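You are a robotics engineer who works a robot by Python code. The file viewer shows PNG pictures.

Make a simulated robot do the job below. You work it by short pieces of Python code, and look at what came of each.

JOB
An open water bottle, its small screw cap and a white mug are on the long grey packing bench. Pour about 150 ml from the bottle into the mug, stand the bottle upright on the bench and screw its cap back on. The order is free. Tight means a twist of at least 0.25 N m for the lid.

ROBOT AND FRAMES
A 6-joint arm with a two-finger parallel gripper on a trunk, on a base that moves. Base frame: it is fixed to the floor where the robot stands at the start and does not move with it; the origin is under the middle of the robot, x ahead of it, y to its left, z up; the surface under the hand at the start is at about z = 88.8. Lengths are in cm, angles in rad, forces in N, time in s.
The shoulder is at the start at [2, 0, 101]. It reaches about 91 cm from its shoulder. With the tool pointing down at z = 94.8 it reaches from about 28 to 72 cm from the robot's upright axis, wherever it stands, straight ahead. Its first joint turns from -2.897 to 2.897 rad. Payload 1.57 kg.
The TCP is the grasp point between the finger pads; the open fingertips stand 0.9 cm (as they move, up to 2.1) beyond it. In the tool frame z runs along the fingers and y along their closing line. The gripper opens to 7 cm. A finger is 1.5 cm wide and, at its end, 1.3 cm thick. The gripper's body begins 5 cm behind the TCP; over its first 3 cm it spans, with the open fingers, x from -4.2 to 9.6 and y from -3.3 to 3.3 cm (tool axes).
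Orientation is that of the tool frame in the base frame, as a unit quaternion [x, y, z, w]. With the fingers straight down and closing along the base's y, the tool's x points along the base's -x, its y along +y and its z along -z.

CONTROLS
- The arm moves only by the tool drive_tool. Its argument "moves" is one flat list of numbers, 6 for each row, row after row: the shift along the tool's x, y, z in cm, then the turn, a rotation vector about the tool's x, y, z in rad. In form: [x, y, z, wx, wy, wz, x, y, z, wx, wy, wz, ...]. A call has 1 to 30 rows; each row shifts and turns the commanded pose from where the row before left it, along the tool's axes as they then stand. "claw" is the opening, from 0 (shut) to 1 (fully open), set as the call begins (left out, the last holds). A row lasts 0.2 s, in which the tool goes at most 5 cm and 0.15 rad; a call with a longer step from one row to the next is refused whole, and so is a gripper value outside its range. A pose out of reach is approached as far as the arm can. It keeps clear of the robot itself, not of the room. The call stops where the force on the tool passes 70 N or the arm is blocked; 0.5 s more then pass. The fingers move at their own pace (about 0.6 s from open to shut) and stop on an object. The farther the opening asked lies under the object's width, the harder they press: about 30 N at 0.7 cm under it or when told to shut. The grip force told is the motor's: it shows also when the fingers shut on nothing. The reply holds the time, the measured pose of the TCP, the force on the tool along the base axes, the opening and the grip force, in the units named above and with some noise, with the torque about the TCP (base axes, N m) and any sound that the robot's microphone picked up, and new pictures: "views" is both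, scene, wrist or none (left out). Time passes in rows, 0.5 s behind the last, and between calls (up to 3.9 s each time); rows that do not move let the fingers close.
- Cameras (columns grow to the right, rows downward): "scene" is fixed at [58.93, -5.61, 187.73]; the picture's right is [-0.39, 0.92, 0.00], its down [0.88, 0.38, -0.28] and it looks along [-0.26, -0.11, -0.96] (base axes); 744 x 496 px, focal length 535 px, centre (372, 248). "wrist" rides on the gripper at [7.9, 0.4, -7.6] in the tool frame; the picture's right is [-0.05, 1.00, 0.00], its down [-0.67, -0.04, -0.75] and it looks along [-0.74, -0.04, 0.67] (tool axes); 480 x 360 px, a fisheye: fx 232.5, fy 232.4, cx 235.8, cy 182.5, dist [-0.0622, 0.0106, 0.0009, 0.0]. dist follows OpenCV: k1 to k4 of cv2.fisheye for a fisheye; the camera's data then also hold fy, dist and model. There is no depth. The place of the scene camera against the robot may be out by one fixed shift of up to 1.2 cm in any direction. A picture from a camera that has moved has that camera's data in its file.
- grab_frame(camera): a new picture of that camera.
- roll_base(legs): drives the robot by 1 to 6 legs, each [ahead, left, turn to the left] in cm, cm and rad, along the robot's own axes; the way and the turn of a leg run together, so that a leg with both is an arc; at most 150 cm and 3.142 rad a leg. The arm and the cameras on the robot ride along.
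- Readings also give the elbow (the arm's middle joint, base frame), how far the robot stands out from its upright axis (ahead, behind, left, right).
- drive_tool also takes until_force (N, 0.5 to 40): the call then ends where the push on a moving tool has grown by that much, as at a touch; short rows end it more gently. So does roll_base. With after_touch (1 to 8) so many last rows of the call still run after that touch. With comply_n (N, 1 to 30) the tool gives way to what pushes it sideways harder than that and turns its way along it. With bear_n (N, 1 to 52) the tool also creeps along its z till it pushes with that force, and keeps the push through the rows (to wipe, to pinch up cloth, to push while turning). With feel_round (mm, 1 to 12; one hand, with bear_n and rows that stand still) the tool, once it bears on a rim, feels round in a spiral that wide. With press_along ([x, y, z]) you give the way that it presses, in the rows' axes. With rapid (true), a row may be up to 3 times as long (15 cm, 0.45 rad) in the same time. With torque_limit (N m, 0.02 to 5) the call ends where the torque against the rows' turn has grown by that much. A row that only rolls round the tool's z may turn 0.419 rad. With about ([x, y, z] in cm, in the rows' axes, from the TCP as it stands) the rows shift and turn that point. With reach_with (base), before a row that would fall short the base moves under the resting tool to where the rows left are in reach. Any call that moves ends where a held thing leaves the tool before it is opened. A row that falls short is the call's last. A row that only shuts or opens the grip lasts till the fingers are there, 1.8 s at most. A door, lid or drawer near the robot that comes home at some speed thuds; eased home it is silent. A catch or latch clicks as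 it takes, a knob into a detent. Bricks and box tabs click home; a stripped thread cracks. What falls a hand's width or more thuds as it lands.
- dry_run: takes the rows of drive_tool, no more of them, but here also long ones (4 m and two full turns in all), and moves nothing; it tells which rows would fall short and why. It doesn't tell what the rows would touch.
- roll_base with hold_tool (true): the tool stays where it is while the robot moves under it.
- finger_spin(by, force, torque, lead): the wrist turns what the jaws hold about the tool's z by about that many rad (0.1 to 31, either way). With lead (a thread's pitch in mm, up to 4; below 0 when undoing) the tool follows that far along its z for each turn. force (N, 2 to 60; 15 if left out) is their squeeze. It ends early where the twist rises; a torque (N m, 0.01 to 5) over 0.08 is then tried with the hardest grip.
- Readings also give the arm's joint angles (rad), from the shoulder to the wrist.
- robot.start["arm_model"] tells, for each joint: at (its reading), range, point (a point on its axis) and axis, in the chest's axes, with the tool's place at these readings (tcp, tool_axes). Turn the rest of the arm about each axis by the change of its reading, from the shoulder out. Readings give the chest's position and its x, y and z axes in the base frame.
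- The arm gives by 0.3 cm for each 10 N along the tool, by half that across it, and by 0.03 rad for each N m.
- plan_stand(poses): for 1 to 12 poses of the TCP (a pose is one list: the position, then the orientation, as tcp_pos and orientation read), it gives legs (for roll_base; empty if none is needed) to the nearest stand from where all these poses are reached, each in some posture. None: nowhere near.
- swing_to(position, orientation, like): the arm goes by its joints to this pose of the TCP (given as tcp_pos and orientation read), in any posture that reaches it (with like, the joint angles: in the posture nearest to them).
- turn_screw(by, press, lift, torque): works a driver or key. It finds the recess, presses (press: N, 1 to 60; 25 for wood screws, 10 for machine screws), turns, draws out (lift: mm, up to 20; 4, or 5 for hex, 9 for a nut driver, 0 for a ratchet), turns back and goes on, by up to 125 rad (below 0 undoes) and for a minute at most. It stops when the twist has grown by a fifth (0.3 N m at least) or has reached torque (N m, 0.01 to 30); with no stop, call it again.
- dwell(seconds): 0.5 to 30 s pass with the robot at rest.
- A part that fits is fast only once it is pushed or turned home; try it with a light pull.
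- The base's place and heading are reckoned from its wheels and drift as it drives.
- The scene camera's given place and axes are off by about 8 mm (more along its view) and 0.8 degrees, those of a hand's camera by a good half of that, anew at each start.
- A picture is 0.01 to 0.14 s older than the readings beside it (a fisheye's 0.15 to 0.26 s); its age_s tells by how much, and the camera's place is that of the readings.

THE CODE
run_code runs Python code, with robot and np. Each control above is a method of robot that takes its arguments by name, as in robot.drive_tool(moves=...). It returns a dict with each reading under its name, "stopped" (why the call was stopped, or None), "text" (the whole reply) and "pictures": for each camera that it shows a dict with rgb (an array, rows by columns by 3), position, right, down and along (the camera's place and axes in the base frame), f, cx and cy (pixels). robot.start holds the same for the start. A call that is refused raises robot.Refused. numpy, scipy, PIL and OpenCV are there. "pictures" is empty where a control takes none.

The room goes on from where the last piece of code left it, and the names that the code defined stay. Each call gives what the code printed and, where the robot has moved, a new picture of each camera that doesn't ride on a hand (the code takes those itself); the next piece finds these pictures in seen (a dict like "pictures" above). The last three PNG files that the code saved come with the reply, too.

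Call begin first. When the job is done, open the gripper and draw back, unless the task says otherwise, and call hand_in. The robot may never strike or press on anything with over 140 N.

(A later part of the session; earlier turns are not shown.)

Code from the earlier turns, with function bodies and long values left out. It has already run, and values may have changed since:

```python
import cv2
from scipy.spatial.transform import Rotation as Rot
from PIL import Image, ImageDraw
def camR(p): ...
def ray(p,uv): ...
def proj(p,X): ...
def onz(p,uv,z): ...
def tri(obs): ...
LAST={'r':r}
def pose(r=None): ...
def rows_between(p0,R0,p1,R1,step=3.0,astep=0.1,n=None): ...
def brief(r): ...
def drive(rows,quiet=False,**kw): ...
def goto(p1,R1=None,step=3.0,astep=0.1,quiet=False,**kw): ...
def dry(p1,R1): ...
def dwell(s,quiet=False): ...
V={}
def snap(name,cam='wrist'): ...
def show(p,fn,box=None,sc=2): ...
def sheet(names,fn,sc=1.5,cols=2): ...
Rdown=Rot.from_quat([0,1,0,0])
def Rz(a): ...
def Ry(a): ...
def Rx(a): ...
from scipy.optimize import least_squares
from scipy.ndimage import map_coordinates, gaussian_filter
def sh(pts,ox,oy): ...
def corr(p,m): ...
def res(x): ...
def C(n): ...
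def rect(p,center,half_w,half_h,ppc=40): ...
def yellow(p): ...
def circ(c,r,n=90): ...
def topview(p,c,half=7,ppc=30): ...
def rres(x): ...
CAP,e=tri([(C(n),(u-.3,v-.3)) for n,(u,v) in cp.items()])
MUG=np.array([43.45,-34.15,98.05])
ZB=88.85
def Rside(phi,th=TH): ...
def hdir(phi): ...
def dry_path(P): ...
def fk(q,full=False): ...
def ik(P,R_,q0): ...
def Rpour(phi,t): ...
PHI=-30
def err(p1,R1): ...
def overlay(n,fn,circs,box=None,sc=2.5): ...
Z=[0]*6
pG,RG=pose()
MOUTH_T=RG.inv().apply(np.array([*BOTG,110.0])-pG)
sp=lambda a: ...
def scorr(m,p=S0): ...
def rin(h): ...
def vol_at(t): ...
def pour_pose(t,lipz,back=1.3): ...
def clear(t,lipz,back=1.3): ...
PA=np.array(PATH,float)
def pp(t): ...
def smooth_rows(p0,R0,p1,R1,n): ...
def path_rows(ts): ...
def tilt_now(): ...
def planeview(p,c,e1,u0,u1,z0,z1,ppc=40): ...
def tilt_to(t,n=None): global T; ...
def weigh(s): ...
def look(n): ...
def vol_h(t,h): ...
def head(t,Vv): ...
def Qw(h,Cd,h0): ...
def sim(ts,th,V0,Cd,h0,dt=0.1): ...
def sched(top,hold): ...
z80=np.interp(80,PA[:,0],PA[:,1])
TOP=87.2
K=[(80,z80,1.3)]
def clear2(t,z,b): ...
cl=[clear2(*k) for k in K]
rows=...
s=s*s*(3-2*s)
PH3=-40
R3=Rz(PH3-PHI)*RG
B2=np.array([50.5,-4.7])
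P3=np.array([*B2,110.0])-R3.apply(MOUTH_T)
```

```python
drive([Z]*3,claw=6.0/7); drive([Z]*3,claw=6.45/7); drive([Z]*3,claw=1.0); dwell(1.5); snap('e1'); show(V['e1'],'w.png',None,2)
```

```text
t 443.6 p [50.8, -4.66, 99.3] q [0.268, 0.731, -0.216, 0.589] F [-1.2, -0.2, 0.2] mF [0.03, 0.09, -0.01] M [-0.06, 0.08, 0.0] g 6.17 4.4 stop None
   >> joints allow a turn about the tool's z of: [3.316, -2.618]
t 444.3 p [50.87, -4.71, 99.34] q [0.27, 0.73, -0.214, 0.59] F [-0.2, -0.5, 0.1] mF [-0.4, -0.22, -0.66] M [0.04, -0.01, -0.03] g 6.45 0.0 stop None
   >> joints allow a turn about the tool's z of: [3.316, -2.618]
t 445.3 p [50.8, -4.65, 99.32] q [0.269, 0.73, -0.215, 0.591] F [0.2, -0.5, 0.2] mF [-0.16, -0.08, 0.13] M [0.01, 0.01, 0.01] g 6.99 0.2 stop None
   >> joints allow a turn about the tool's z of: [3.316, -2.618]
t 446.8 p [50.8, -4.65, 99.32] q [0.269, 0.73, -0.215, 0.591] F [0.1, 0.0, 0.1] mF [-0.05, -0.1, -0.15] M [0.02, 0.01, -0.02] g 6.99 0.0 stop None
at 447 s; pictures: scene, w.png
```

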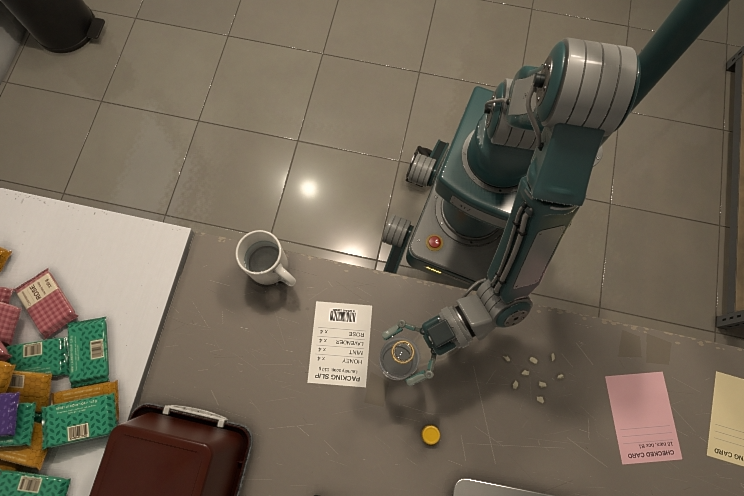

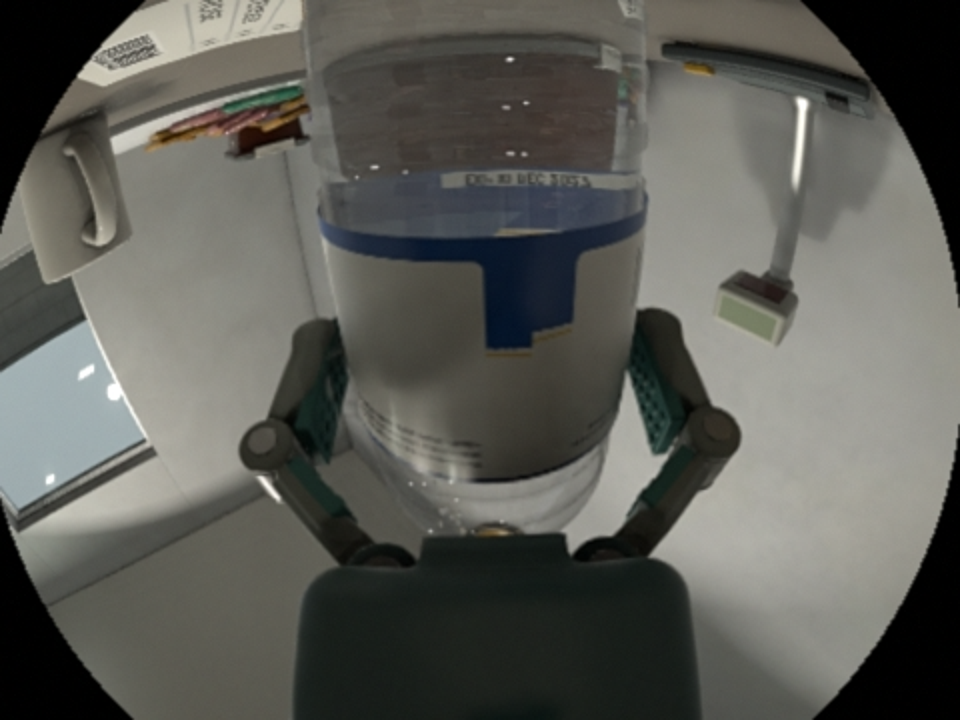

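```python
p0,R0=pose()
r=goto(p0-hdir(PH3)*3+[0,0,.1],R0,step=0.4,until_force=2.5)
r=goto(p0-hdir(PH3)*7.5+[0,0,.3],R0,step=1)
goto(p0-hdir(PH3)*7.5+[0,0,8],R0,quiet=True)
goto(np.array([*B2,116.0])-hdir(PH3)*4,R0,step=1.5); dwell(.8,True); snap('e2')
im=np.ascontiguousarray(rect(C('e2'),[*B2,109],3,2.5,120))
for z in np.arange(107,111.5,.5):
    y=int((111.5-z)*120); cv2.line(im,(0,y),(25,y),(255,0,0),1); cv2.putText(im,str(z),(27,y+4),0,0.5,(255,0,0),1)
cv2.line(im,(360,0),(360,600),(255,0,0),1); Image.fromarray(im).save('w.png')
goto([46,0,133],R0)
Pt=np.array([46,2,133.]); Rt=Ry(-25)*Rdown; q,e=ik(Pt,Rt,[0,0,0,1.4,0,1.3,0]); print(q,e)
r=robot.swing_to(position=list(Pt),orientation=list(Rt.as_quat()),like=list(q)); LAST['r']=r; brief(r); print(r['joint angles'])
```

```text
t 448.8 p [48.6, -2.74, 99.41] q [0.269, 0.731, -0.213, 0.59] F [-0.4, 0.0, -0.8] mF None M [0.03, 0.0, 0.0] g 6.99 0.1 stop None
   >> joints allow a turn about the tool's z of: [3.316, -2.618]
t 450.3 p [44.94, 0.13, 99.54] q [0.267, 0.728, -0.216, 0.593] F [-0.1, -0.1, -0.7] mF None M [0.03, 0.02, -0.01] g 6.99 0.1 stop None
   >> joints allow a turn about the tool's z of: [3.316, -2.618]
t 453.3 p [47.35, -2.12, 116.35] q [0.268, 0.732, -0.214, 0.589] F [1.2, -0.6, 0.7] mF None M [0.03, 0.06, 0.02] g 6.99 0.1 stop None
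   >> joints allow a turn about the tool's z of: [4.014, -1.92]
t 456.2 p [45.94, 0.1, 132.76] q [0.267, 0.728, -0.214, 0.594] F [0.6, 0.5, -0.4] mF None M [0.0, -0.01, 0.02] g 6.99 0.1 stop None
   >> joints allow a turn about the tool's z of: [4.538, -1.396]
[-0.055 -0.042  0.     1.352 -0.023  1.396  0.053] 1.4851955402915172e-14
t 460.7 p [46.1, 1.93, 132.86] q [0.001, 0.977, -0.001, 0.215] F [0.5, 0.3, 0.0] mF None M [0.01, -0.03, -0.03] g 6.99 0.1 stop None
[-0.052, -0.037, 0.0, 1.342, -0.023, 1.403, 0.054]
at 461 s; pictures: scene, w.png
```

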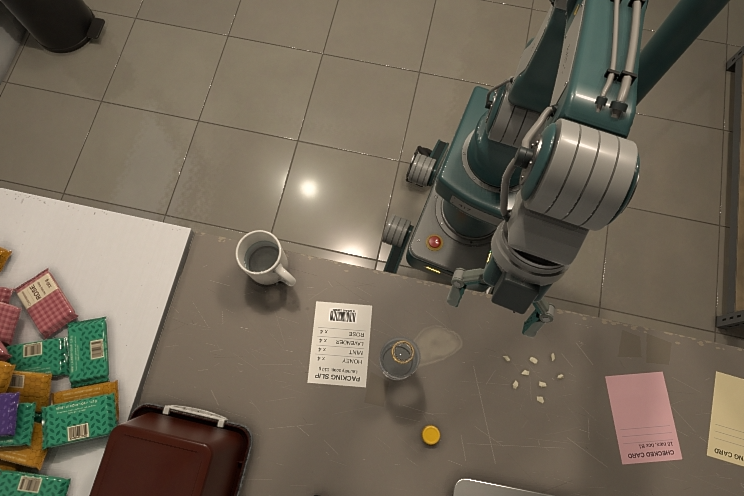

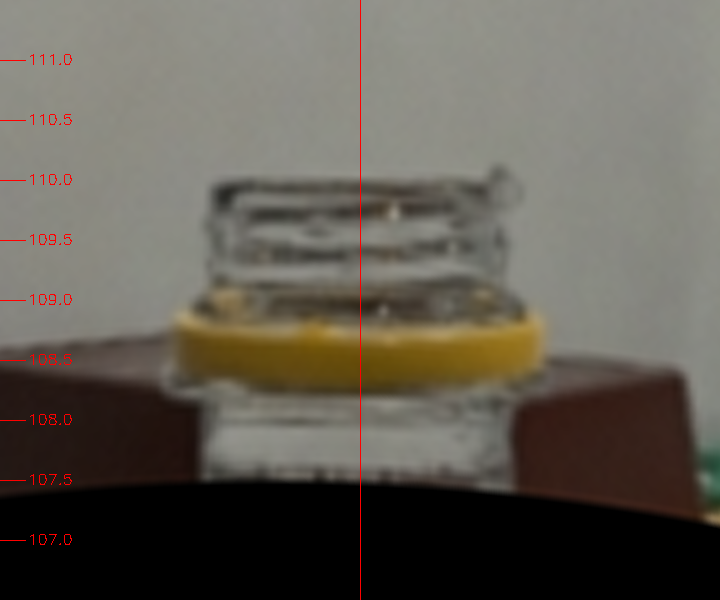

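```python
goto([58,6,122],Rz(-30)*Rdown,quiet=True)
r=goto([60.2,5.16,104],Rz(-30)*Rdown,step=2,claw=4.6/7,until_force=8); print(r['joint angles'],r['elbow'])
dwell(.8,True); snap('f0'); show(V['f0'],'w.png',None,2)
```

```text
t 470.5 p [60.09, 5.18, 103.9] q [0.258, 0.966, 0.0, -0.001] F [0.0, -0.2, 0.5] mF None M [-0.01, 0.04, 0.02] g 4.6 0.1 stop None
   >> joints allow a turn about the tool's z of: [2.269, -3.491]
[-0.087, 0.567, 0.0, 1.281, 0.002, 1.292, 0.607] [24.63, 1.8, 129.49]
at 471 s; pictures: scene, w.png
```

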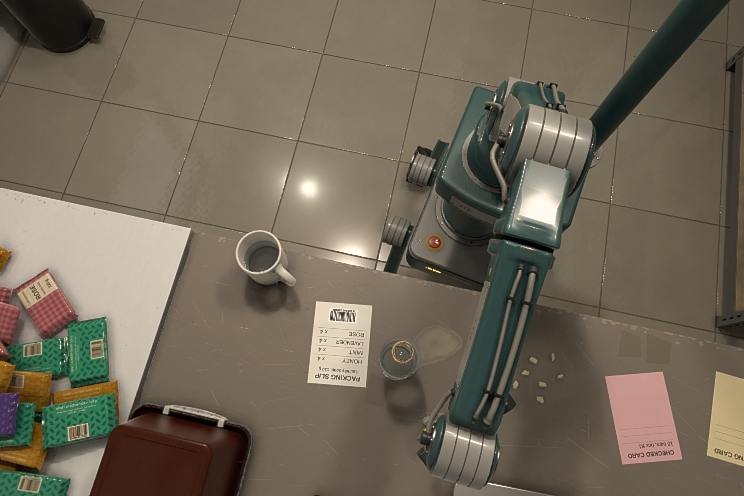

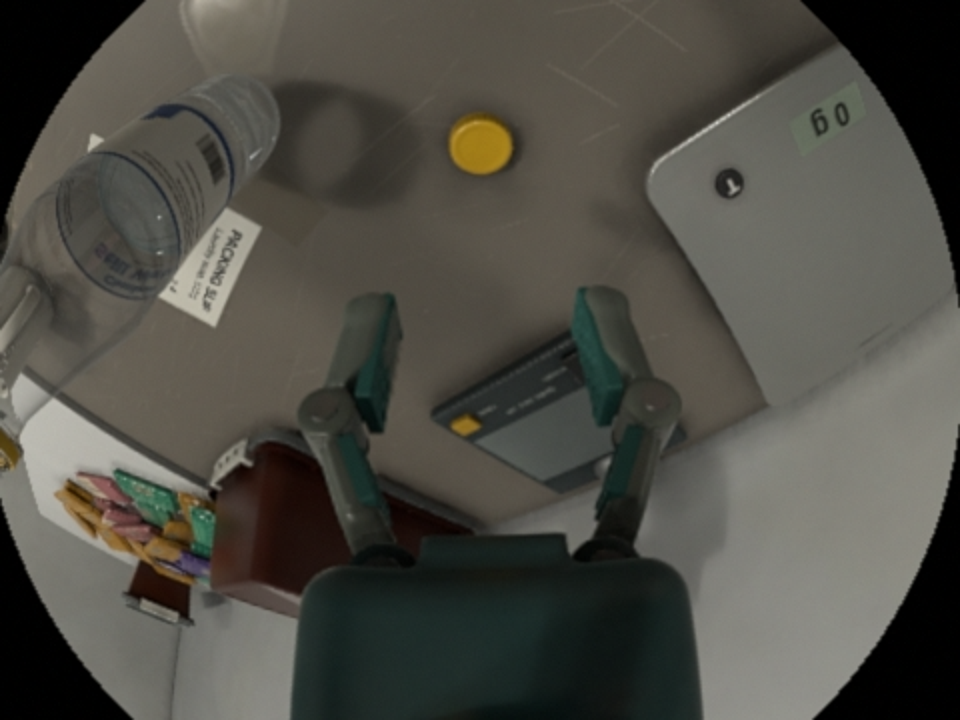

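```python
RC=Rz(-30)*Rdown
goto([60.2,5.16,95],RC,step=1.5,until_force=5); dwell(.8,True); snap('f1')
goto([60.2,5.16,95],Rz(-110)*Rdown,until_force=5); dwell(.8,True); snap('f2')
goto([57.0,7.4,95],RC,until_force=5,claw=3.05/7)
goto([57.0,7.4,91.8],RC,step=1,until_force=3)
r=goto([57.0,7.4,90.3],RC,step=0.07,until_force=2); r=dwell(2); ZT=r['tcp_pos'][2]; snap('f3')
goto([57.0,7.4,94.5],RC,step=1)
sheet(['f1','f2','f3'],'w.png',1.8)
```

```text
t 475.4 p [60.14, 4.97, 95.19] q [0.258, 0.966, 0.0, 0.0] F [0.9, -0.1, 0.4] mF None M [-0.01, 0.03, -0.02] g 4.6 0.1 stop None
   >> joints allow a turn about the tool's z of: [2.269, -3.491]
t 479.4 p [60.41, 5.33, 94.88] q [0.82, 0.572, 0.001, 0.004] F [-0.4, 0.8, -0.4] mF None M [-0.05, 0.0, -0.02] g 4.6 0.1 stop None
   >> joints allow a turn about the tool's z of: [0.873, -4.887]
t 483.6 p [56.82, 7.32, 95.24] q [0.257, 0.966, 0.001, -0.001] F [0.6, -0.5, -0.6] mF None M [0.0, -0.01, -0.03] g 3.1 0.0 stop None
   >> joints allow a turn about the tool's z of: [2.269, -3.665]
t 485.3 p [57.05, 7.57, 91.7] q [0.259, 0.966, 0.0, -0.001] F [0.1, 1.0, -0.3] mF None M [0.03, 0.02, -0.02] g 3.1 0.0 stop None
   >> joints allow a turn about the tool's z of: [2.269, -3.665]
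t 488.9 p [56.89, 7.43, 90.84] q [0.259, 0.966, 0.0, -0.001] F [0.7, 0.0, 0.1] mF None M [-0.03, 0.01, -0.01] g 3.1 0.1 stop stopped in row 15: the force on the tool changed by as much as was asked; the commanded pose now lies on the row's line, as far along as the tool got
   >> joints allow a turn about the tool's z of: [2.269, -3.665]
   >> stopped in row 15: the force on the tool changed by as much as was asked; the commanded pose now lies on the row's line, as far along as the tool got
t 490.9 p [56.98, 7.32, 90.76] q [0.259, 0.966, 0.0, -0.001] F [0.0, 0.9, 1.1] mF [0.16, 0.2, 0.52] M [-0.01, 0.02, 0.03] g 3.1 0.0 stop None
t 492.0 p [57.04, 7.43, 94.43] q [0.259, 0.966, 0.001, 0.0] F [-0.5, -0.3, -0.2] mF None M [0.0, 0.01, 0.03] g 3.1 0.1 stop None
   >> joints allow a turn about the tool's z of: [2.269, -3.665]
at 492 s; pictures: scene, w.png
```

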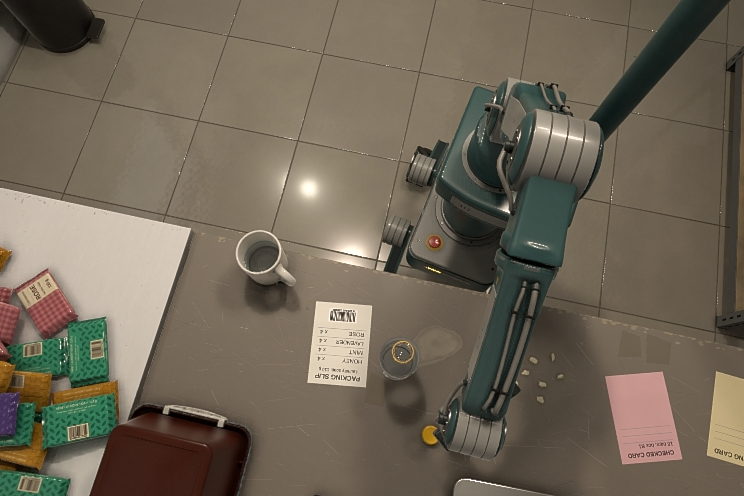

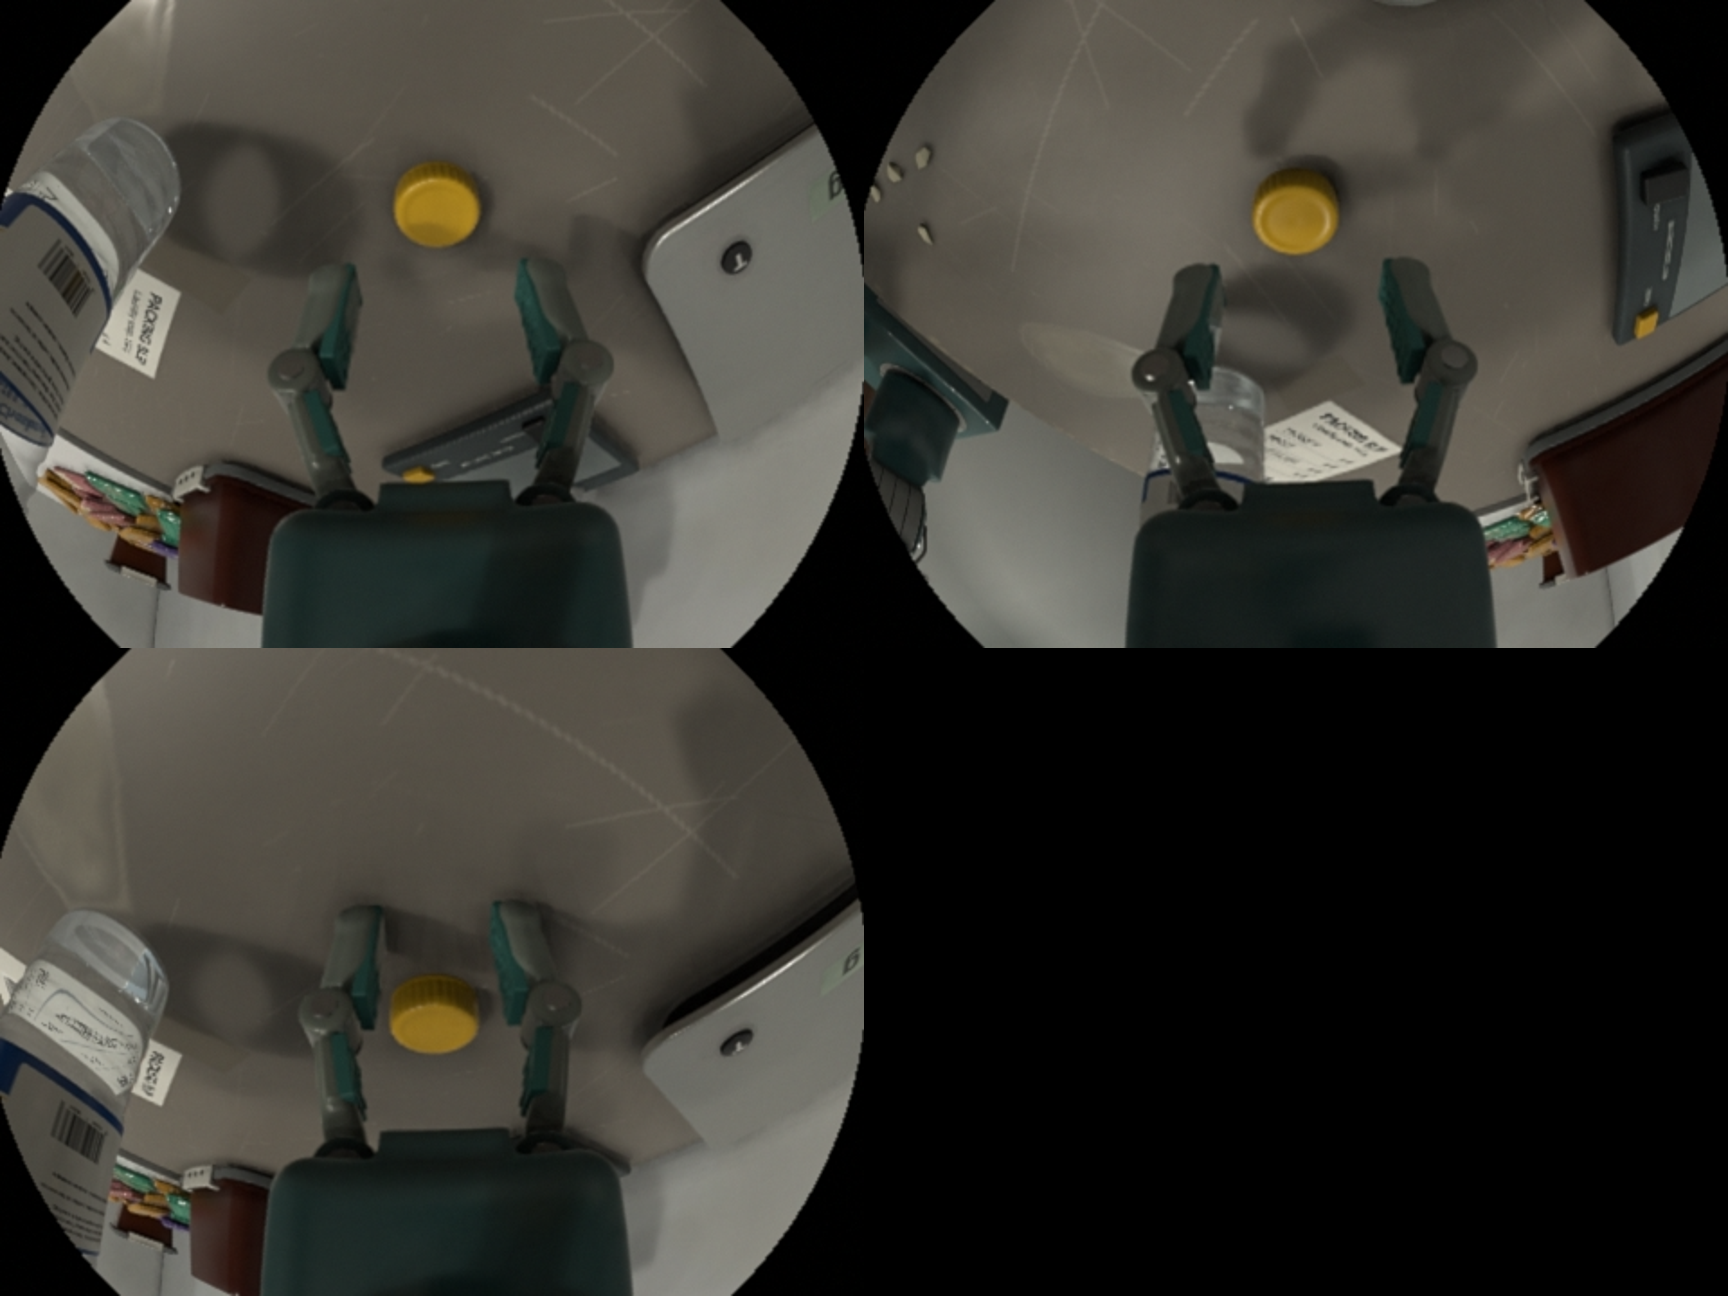

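```python
from scipy.spatial import ConvexHull
def ycontour(p,near,rad=40,thr=0.45):
    a=cv2.resize(p['rgb'],None,fx=4,fy=4,interpolation=cv2.INTER_CUBIC).astype(float)
    s=(a[...,0]-a[...,2])/(a[...,0]+12); m=((s>thr)&(a[...,0]>35)).astype(np.uint8)
    yy,xx=np.mgrid[:m.shape[0],:m.shape[1]]; m&=(np.hypot(xx/4-near[0],yy/4-near[1])<rad)
    cs,_=cv2.findContours(m,cv2.RETR_EXTERNAL,cv2.CHAIN_APPROX_NONE); c=max(cs,key=cv2.contourArea)[:,0]
    return (c[::6]+.5)/4-.5
def hull_d(uv,pts):
    h=ConvexHull(uv); return (pts@h.equations[:,:2].T+h.equations[:,2]).max(1)
def capmodel(c,r,h,z0=ZB): return np.vstack([circ([*c,z0],r),circ([*c,z0+h-.15],r),circ([*c,z0+h],r-.15)])
CT={n:ycontour(V[n],proj(C(n),CAP)[0]) for n in('f0','f1','f2','f3')}
g=least_squares(lambda x:np.concatenate([hull_d(proj(C(n),capmodel(x[:2],x[2],x[3])),CT[n]) for n in CT]),[60.2,5.16,1.55,1.25],loss='soft_l1',diff_step=1e-4); print(g.x,np.std(g.fun))
CR,CHT=g.x[2:]
for n in CT:
    gg=least_squares(lambda x:hull_d(proj(C(n),capmodel(x[:2],CR,CHT)),CT[n]),g.x[:2],diff_step=1e-4); print(n,gg.x,np.std(gg.fun))
CAPC=g.x[:2]
```

```text
[60.117  5.175  1.595  1.083] 0.867166423167468
f0 [60.167  5.145] 0.15704248248194258
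f1 [60.039  5.133] 0.33366778201737285
f2 [60.173  5.246] 0.4380865633463248
f3 [60.136  5.171] 0.851481841960691
at 492 s; pictures: none, as the robot has not moved
```

```python
def fine(P,R_,tol=0.06,n=4,gain=0.7,**kw):
    for i in range(n):
        p0,R0=pose(); e=np.array(P)-p0; a=(R0.inv()*R_).as_rotvec()
        if np.linalg.norm(e)<tol and np.linalg.norm(a)<0.005: break
        drive([list(R0.inv().apply(e*gain))+list(a*gain),Z],quiet=True,**kw)
    print('err',err(P,R_))
CAPC=np.array([60.13,5.17])
goto([*CAPC,93.0],RC,step=0.8,claw=4.2/7,quiet=True); fine([*CAPC,93.0],RC)
goto([*CAPC,91.08],RC,step=0.25,until_force=2.5); fine([*CAPC,91.05],RC)
dwell(1); snap('g0')
def capT(n,z=None,zb=None):
    p=C(n); Rt=Rot.from_quat(p['q'])
    return p,Rt
p=C('g0'); im=show(p,'w.png',(160,100,330,240),6); d=ImageDraw.Draw(im); Rt=Rot.from_quat(p['q'])
for z in(ZB,ZB+1.1):
    uv=(proj(p,circ([*p['tcp'][:2],z],1.55))+.5-[160,100])*6; d.line([tuple(a) for a in uv]+[tuple(uv[0])],fill='red')
for s_ in(-1,1):
    pts=np.array([[x,2.1*s_,z] for x,z in[(-.75,1.75),(.75,1.75),(.75,-1.3),(-.75,-1.3),(-.75,1.75)]])
    uv=(proj(p,p['tcp']+Rt.apply(pts))+.5-[160,100])*6; d.line([tuple(a) for a in uv],fill='red')
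im.save('w.png')
```

```text
err (array([ 0.02, -0.1 ,  0.02]), array([0.2 , 0.3 , 0.13]))
t 497.7 p [60.12, 5.11, 90.99] q [0.26, 0.966, 0.002, 0.0] F [0.4, 0.9, 0.8] mF None M [0.02, 0.02, 0.02] g 4.23 0.1 stop None
   >> joints allow a turn about the tool's z of: [2.269, -3.491]
err (array([-0.03,  0.09,  0.  ]), array([ 0.06,  0.22, -0.2 ]))
t 501.3 p [60.17, 5.09, 91.05] q [0.257, 0.966, 0.0, 0.002] F [0.2, 0.0, 0.0] mF [-0.01, -0.05, 0.17] M [0.04, -0.01, 0.02] g 4.23 0.1 stop None
at 501 s; pictures: scene, w.png
```

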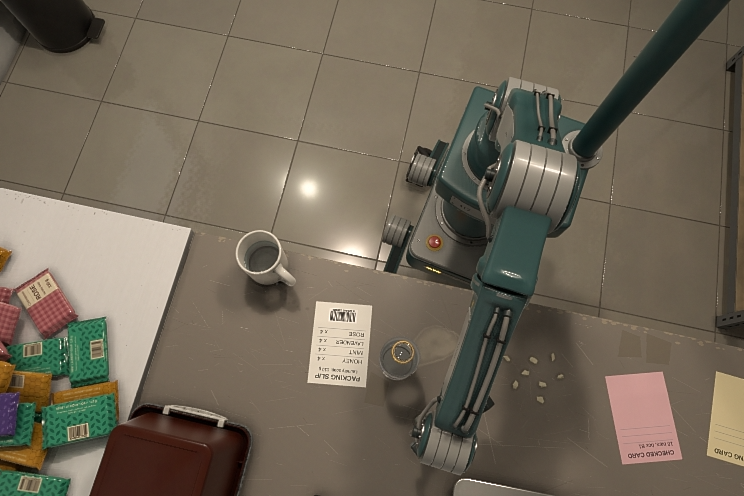

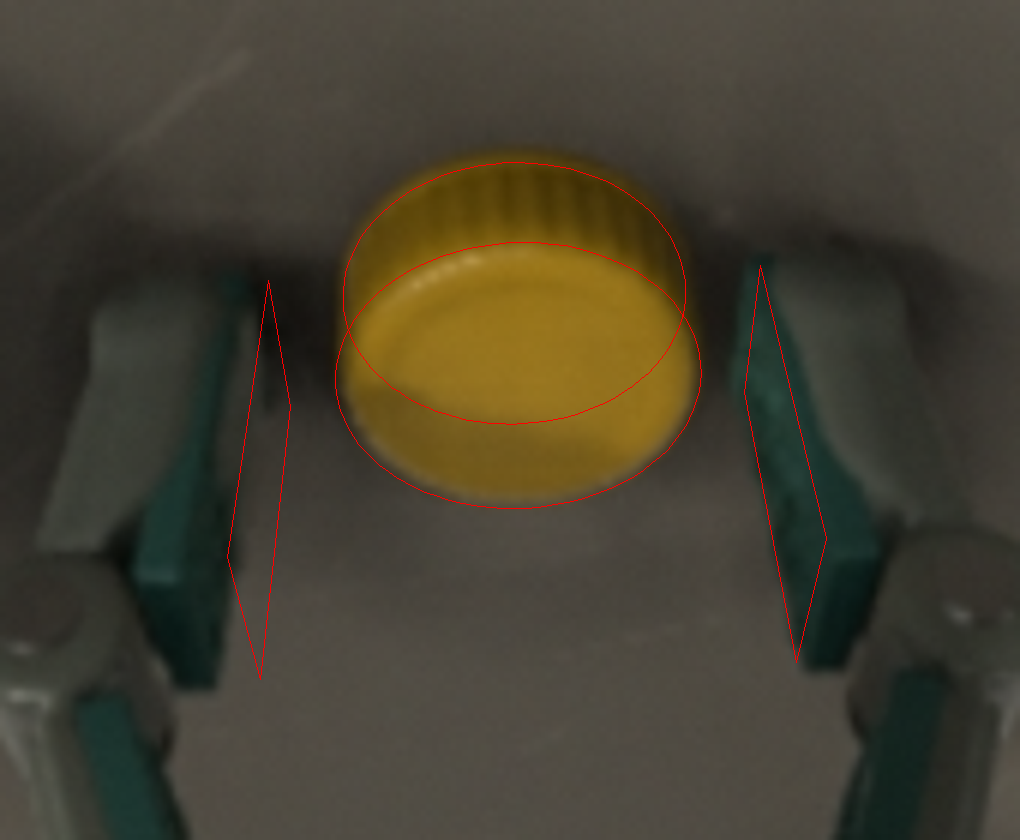

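```python
drive([[0.04,0.08,0,0,0,0],Z],quiet=True)
drive([Z]*3,claw=3.3/7); drive([Z]*4,claw=2.4/7); dwell(1); snap('g1'); pC,RCg=pose()
goto(pC+[0,0,3],RC,step=0.6); dwell(1); snap('g2')
def zoom(ns,fn,box=(160,100,330,240),sc=5):
    ims=[np.array(Image.fromarray(V[n]['rgb']).crop(box).resize((int((box[2]-box[0])*sc),int((box[3]-box[1])*sc)),Image.BICUBIC)) for n in ns]
    Image.fromarray(np.hstack(ims)).save(fn)
zoom(['g1','g2'],'w.png')
```

```text
t 503.1 p [60.1, 5.28, 90.97] q [0.257, 0.966, -0.004, -0.003] F [-0.3, -0.7, 0.2] mF [0.2, -0.03, -0.02] M [-0.05, 0.01, 0.01] g 3.28 0.0 stop None
   >> joints allow a turn about the tool's z of: [2.269, -3.491]
t 504.3 p [60.24, 5.18, 91.01] q [0.258, 0.966, 0.0, -0.004] F [1.0, 0.9, 0.6] mF [0.14, 0.26, 0.19] M [0.01, 0.01, 0.0] g 3.11 29.1 stop None
   >> joints allow a turn about the tool's z of: [2.269, -3.491]
t 505.3 p [60.25, 5.18, 91.01] q [0.258, 0.966, 0.001, -0.002] F [-0.7, -1.4, 0.1] mF [0.17, 0.02, 0.09] M [-0.02, -0.01, -0.04] g 3.11 29.4 stop None
t 506.7 p [60.11, 5.13, 94.11] q [0.259, 0.966, -0.003, -0.001] F [0.4, -0.4, -0.7] mF None M [0.02, -0.02, 0.0] g 3.11 29.5 stop None
   >> joints allow a turn about the tool's z of: [2.269, -3.491]
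t 507.7 p [60.1, 5.12, 94.07] q [0.259, 0.966, -0.003, -0.001] F [0.1, 0.5, -1.2] mF [-0.04, -0.07, 0.01] M [0.0, 0.02, -0.01] g 3.11 29.5 stop None
at 508 s; pictures: scene, w.png
```

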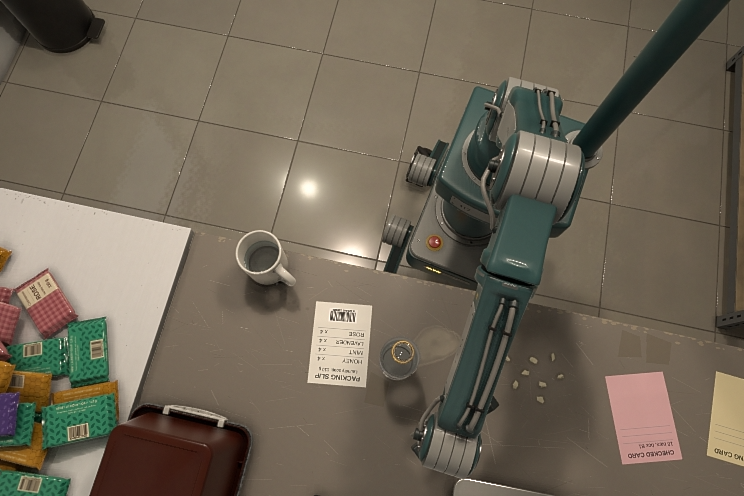

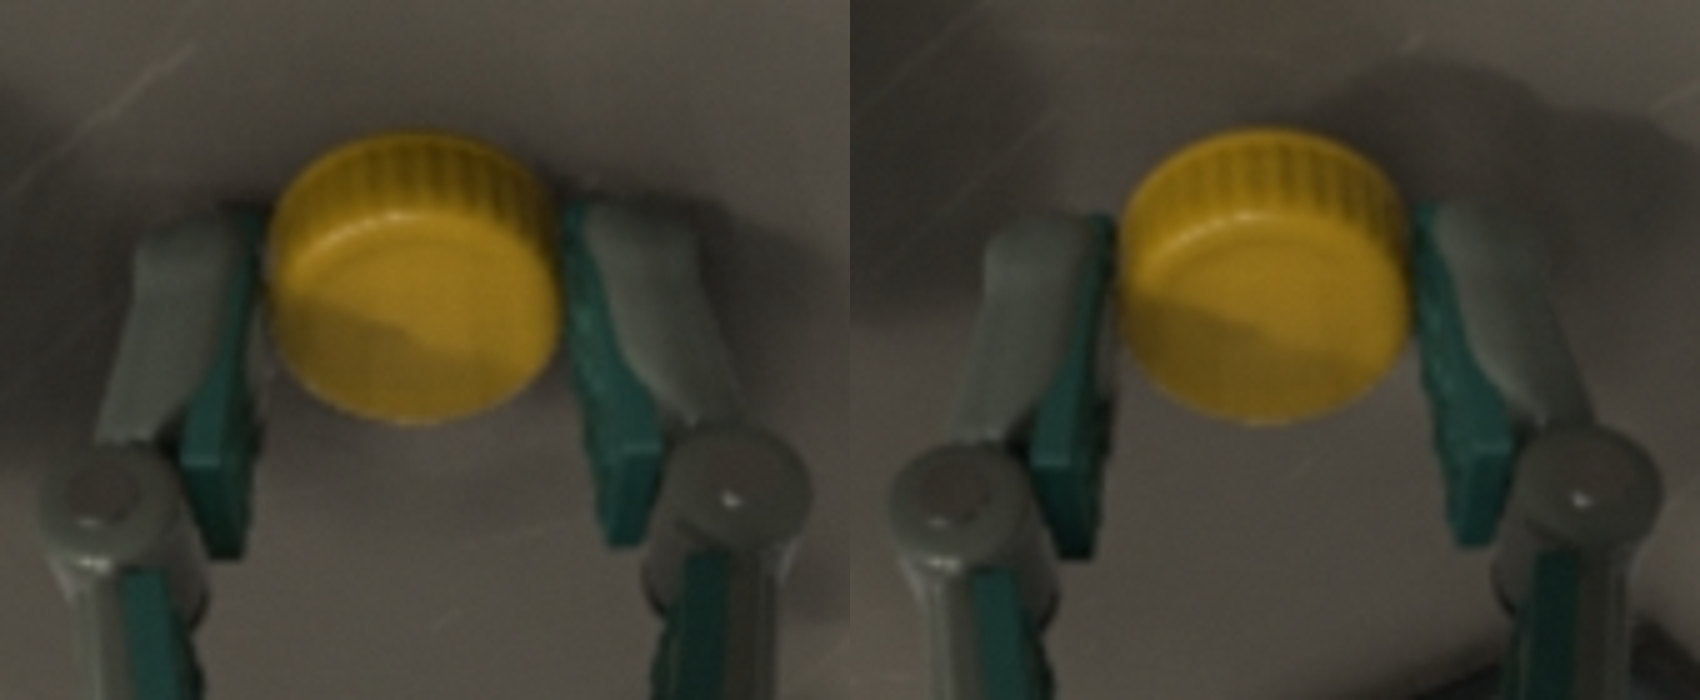

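```python
CB=pC[2]-ZB
goto([*CAPC,116],RC,step=2.5,quiet=True)
goto([*B2,116],RC,step=1.5,quiet=True)
PN=np.array([*B2,110+CB+2.0])
for i,yaw in enumerate((-120,-30,60,150)):
    R_=Rz(yaw)*Rdown; goto(PN,R_,step=0.7,astep=0.12,quiet=True); fine(PN,R_,tol=0.1,n=2); dwell(.8,True); snap(f'h{i}')
print(LAST['r']['joint angles'])
zoom(['h0','h1'],'w.png',(160,50,330,220)); zoom(['h2','h3'],'w2.png',(160,50,330,220))
```

```text
err (array([-0.03,  0.01,  0.13]), array([ 0.1 ,  0.06, -0.  ]))
err (array([0.04, 0.04, 0.03]), array([-0.03, -0.11, -0.2 ]))
err (array([ 0.05, -0.06, -0.04]), array([ 0.06, -0.1 , -0.16]))
err (array([-0.01, -0.06, -0.01]), array([ 0.08, -0.14, -0.23]))
[0.098, 0.251, 0.0, 1.475, 0.0, 1.415, -2.717]
at 530 s; pictures: scene, w.png, w2.png
```

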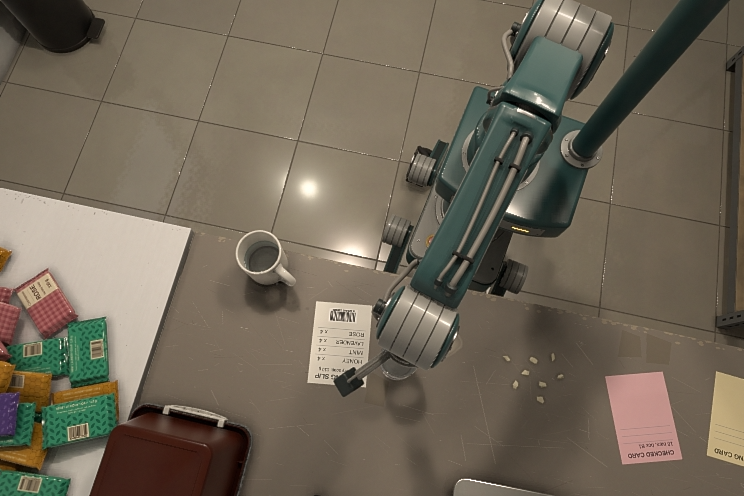

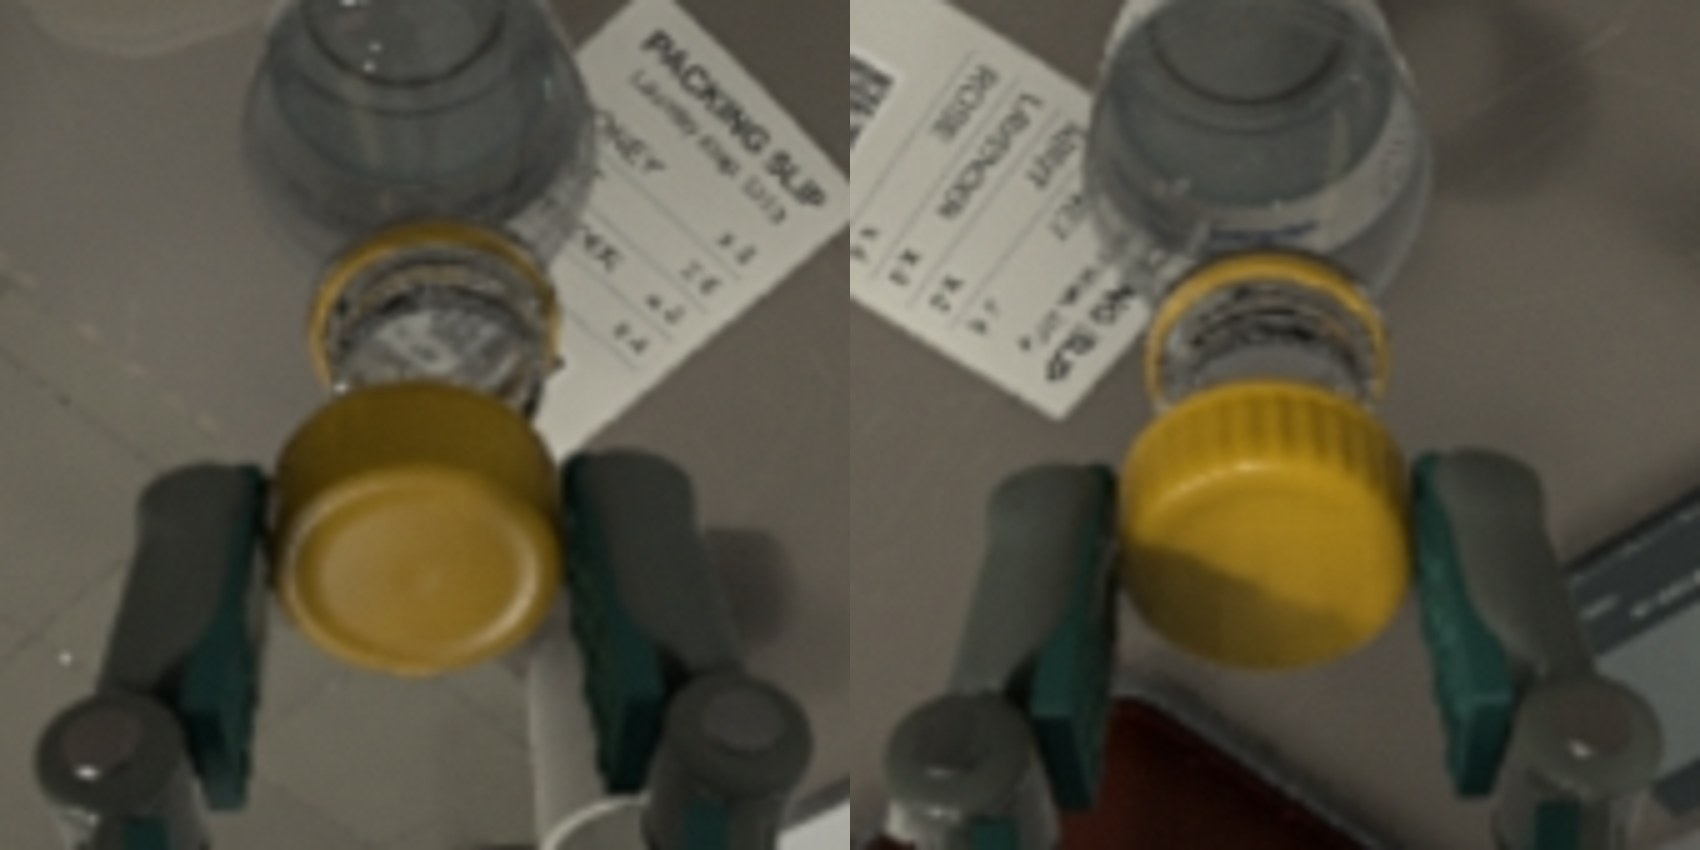

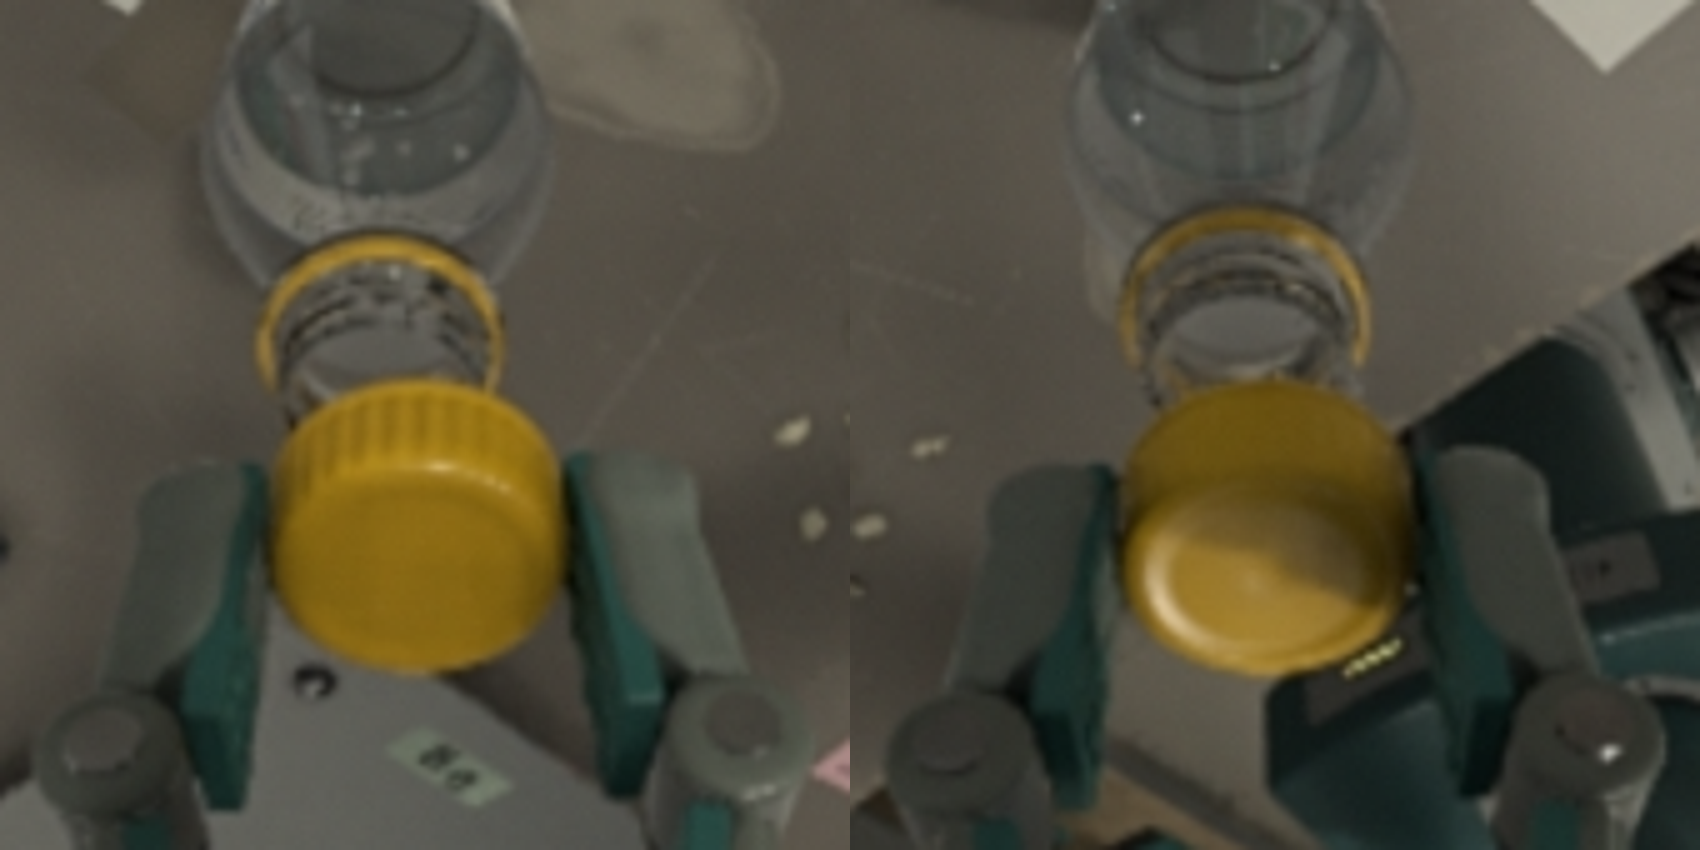

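```python
def ringpts(n,cx,cy):
    a=V[n]['rgb'].astype(float); s=(a[...,0]-a[...,2]); out=[]
    for ang in np.radians(np.arange(-185,6,5)):
        rs=np.arange(14,32,.1); v=map_coordinates(s,[cy+rs*np.sin(ang),cx+rs*np.cos(ang)],order=3)
        k=v.argmax(); base=v[-1]; j=k+np.argmax(v[k:]<(v[k]+base)/2); out.append((cx+rs[j]*np.cos(ang),cy+rs[j]*np.sin(ang)))
    return np.array(out)
def ringmodel(c,r=1.56): return np.vstack([circ([*c,108.38],r),circ([*c,108.85],r)])
RP={}
for n,(x,y) in {'h0':(435,322),'h1':(418,353),'h2':(380,342),'h3':(395,315)}.items(): RP[n]=ringpts(n,160+x/5-.5,50+y/5-.5)
EST={}
for n in RP:
    g=least_squares(lambda x:hull_d(proj(C(n),ringmodel(x[:2],x[2])),RP[n]),[*B2,1.56],loss='soft_l1',diff_step=1e-4)
    Rt=Rot.from_quat(V[n]['q']); EST[n]=g.x[:2]; print(n,g.x,np.std(g.fun).round(2),'tcp',V[n]['tcp'])
NECK=np.mean(list(EST.values()),0); print('neck',NECK)
for n in RP: print(n,'bias in tool',Rot.from_quat(V[n]['q']).inv().apply([*(EST[n]-NECK),0]))
for n in('g2',):
    ct=ycontour(V[n],(243,155),thr=0.5); p=C(n); Rt=Rot.from_quat(p['q'])
    def mdl(x): return p['tcp']+Rt.apply(np.vstack([circ([x[0],x[1],CB],x[2]),circ([x[0],x[1],CB-x[3]+.15],x[2]),circ([x[0],x[1],CB-x[3]],x[2]-.15)]))
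    g=least_squares(lambda x:hull_d(proj(p,mdl(x)),ct),[0.01,0.01,1.56,1.1],loss='soft_l1',diff_step=1e-3,x_scale=1); print('cap in tool',g.x,np.std(g.fun))
```

```text
h0 [50.859 -4.67   1.63 ] 0.19 tcp [ 50.52  -4.71 114.03]
h1 [50.918 -4.961  1.638] 0.21 tcp [ 50.46  -4.74 114.13]
h2 [51.07  -4.612  1.639] 0.17 tcp [ 50.46  -4.64 114.19]
h3 [50.971 -4.542  1.627] 0.16 tcp [ 50.52  -4.64 114.18]
neck [50.955 -4.696]
h0 bias in tool [-0.025 -0.096 -0.   ]
h1 bias in tool [-0.1   -0.248 -0.001]
h2 bias in tool [-0.131 -0.058 -0.   ]
h3 bias in tool [-0.063 -0.142  0.   ]
cap in tool [ 0.246 -0.002  1.481  1.365] 0.42026965741059485
at 530 s; pictures: none, as the robot has not moved
```

```python
def toolcam():
    Ps=[];Rs=[]
    for n in V:
        if 'tcp' not in V[n]: continue
        p=C(n); Rt=Rot.from_quat(p['q']); Ps.append(Rt.inv().apply(p['position']-p['tcp'])); Rs.append([Rt.inv().apply(p[k]) for k in('right','down','along')])
    print(np.std(Ps,0),np.std(Rs,0).max()); q=dict(V['h0']); q['position']=np.mean(Ps,0); q['right'],q['down'],q['along']=np.mean(Rs,0); return q
TC=toolcam(); print(TC['position'])
def ring_tool(n,pts):
    z=V[n]['tcp'][2]
    g=least_squares(lambda x:hull_d(proj(TC,np.vstack([circ([x[0],x[1],z-108.38],x[2]),circ([x[0],x[1],z-108.85],x[2])])),pts),[.1,.1,1.6],loss='soft_l1'); return g.x
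RT={n:ring_tool(n,RP[n]) for n in RP}; AXB=np.mean([v[:2] for v in RT.values()],0); print(RT,'axis in cam model',AXB)
for n in RT:
    o=Rot.from_quat(V[n]['q']).apply([*(RT[n][:2]-AXB),0]); print(n,o,V[n]['tcp']+o)
def edgepts(n,cx,cy,angs,r0=20,r1=38):
    a=V[n]['rgb'].astype(float); s=(a[...,0]-a[...,2]); out=[]
    for ang in np.radians(angs):
        rs=np.arange(r0,r1,.1); v=map_coordinates(s,[cy+rs*np.sin(ang),cx+rs*np.cos(ang)],order=3); dv=np.gradient(gaussian_filter(v,5)); j=dv.argmin(); out.append((cx+rs[j]*np.cos(ang),cy+rs[j]*np.sin(ang)))
    return np.array(out)
def capm(x): return np.vstack([circ([x[0],x[1],CB],x[2]),circ([x[0],x[1],CB-x[3]+.1],x[2]),circ([x[0],x[1],CB-x[3]],x[2]-.1)])
for n in('g2','h1','h2'):
    ct=edgepts(n,243,155,np.arange(0,360,6),24,33)
    g=least_squares(lambda x:hull_d(proj(TC,capm(x)),ct),[0.1,0.1,1.56,1.1],loss='soft_l1'); print(n,'cap in tool',g.x,np.std(g.fun))
CAPT=g.x
im=show(V['h2'],'w.png',(190,80,300,200),8); d=ImageDraw.Draw(im)
for c in np.split(capm(CAPT),3):
    uv=(proj(TC,c)+.5-[190,80])*8; d.line([tuple(a) for a in uv]+[tuple(uv[0])],fill='red')
for u,v in (np.vstack([ct,RP['h2']])+.5-[190,80])*8: d.ellipse([u-2,v-2,u+2,v+2],fill='blue')
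im.save('w.png')
```

```text
[0.082 0.078 0.081] 0.0018121865534154588
[ 8.148 -0.147 -7.444]
{'h0': array([0.085, 0.261, 1.639]), 'h1': array([-0.445, -0.005,  1.633]), 'h2': array([-0.197, -0.477,  1.639]), 'h3': array([ 0.221, -0.275,  1.639])} axis in cam model [-0.084 -0.124]
h0 [ 0.418 -0.046  0.   ] [ 50.938  -4.756 114.03 ]
h1 [ 0.372 -0.076 -0.001] [ 50.832  -4.816 114.129]
h2 [ 0.362 -0.079 -0.001] [ 50.822  -4.719 114.189]
h3 [ 0.339 -0.022  0.   ] [ 50.859  -4.662 114.18 ]
g2 cap in tool [ 0.19  -0.116  1.488  1.307] 0.5452251976281254
h1 cap in tool [ 0.196 -0.105  1.476  1.307] 0.652154665954956
h2 cap in tool [ 0.189 -0.09   1.487  1.304] 0.5394751141727822
at 530 s; pictures: w.png
```

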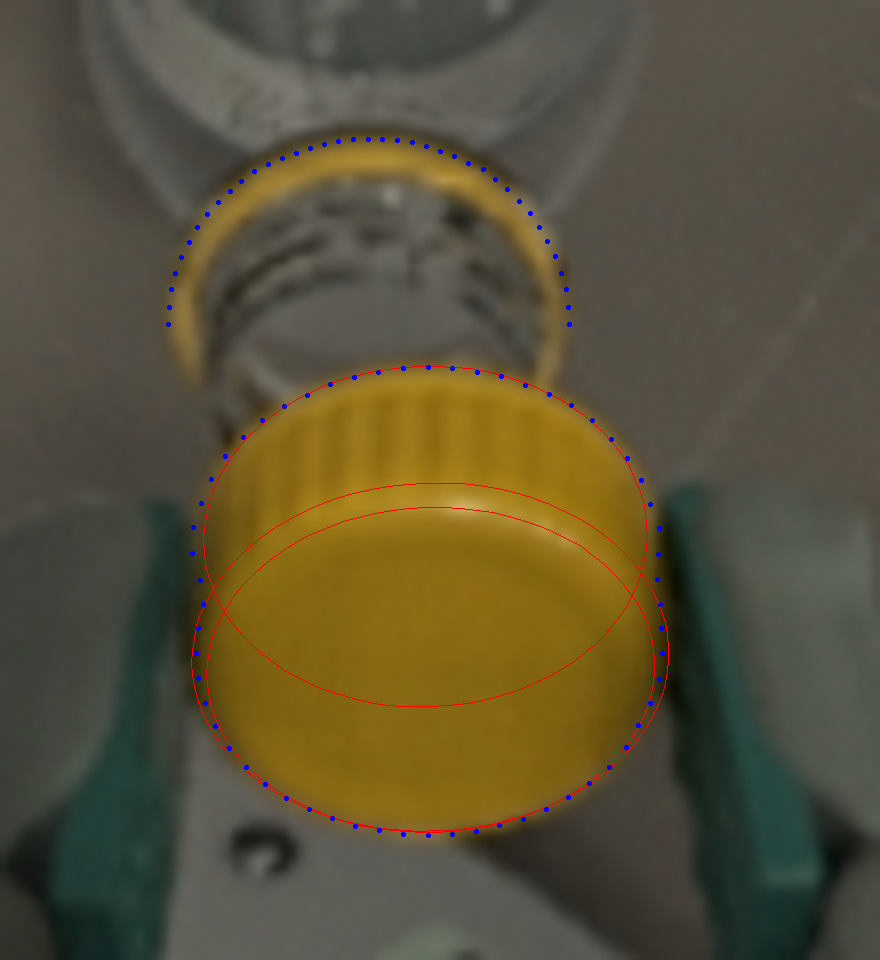

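```python
NECK=np.array([50.86,-4.74]); ECC=np.array([0.1,0.0,0]); RN=Rz(155)*Rdown
PN=np.array([*NECK,110+CB+0.5])-RN.apply(ECC)
goto(PN,RN,step=0.4,quiet=True); fine(PN,RN)
def ringcheck(n,angs=(-175,-5)):
    dwell(.8,True); snap(n); z=V[n]['tcp'][2]; c=proj(TC,[AXB[0]+.1,AXB[1],z-108.6])[0]
    a=V[n]['rgb'].astype(float); s=a[...,0]-a[...,2]; out=[]
    for ang in np.radians(np.arange(angs[0],angs[1]+1,5)):
        rs=np.arange(18,35,.1); v=map_coordinates(s,[c[1]+rs*np.sin(ang),c[0]+rs*np.cos(ang)],order=3); k=v.argmax(); j=k+np.argmax(v[k:]<(v[k]+v[-1])/2); out.append((c[0]+rs[j]*np.cos(ang),c[1]+rs[j]*np.sin(ang)))
    pts=np.array(out)
    g=least_squares(lambda x:hull_d(proj(TC,np.vstack([circ([x[0],x[1],z-108.38],1.638),circ([x[0],x[1],z-108.85],1.638)])),pts),[.1,.1],loss='soft_l1')
    off=g.x-AXB-ECC[:2]; print('neck minus cap, tool xy',off,np.std(g.fun))
    im=show(V[n],'w.png',(190,80,300,200),8); d=ImageDraw.Draw(im)
    for u,v in (pts+.5-[190,80])*8: d.ellipse([u-2,v-2,u+2,v+2],fill='blue')
    im.save('w.png'); return off
off=ringcheck('i0',(-170,-10)); print(LAST['r']['joint angles'])
```

```text
err (array([ 0.03, -0.07,  0.  ]), array([ 0.09, -0.14, -0.04]))
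neck minus cap, tool xy [0.1   0.001] 0.15222371520667455
[0.096, 0.26, 0.0, 1.503, -0.002, 1.381, -2.801]
at 534 s; pictures: scene, w.png
```

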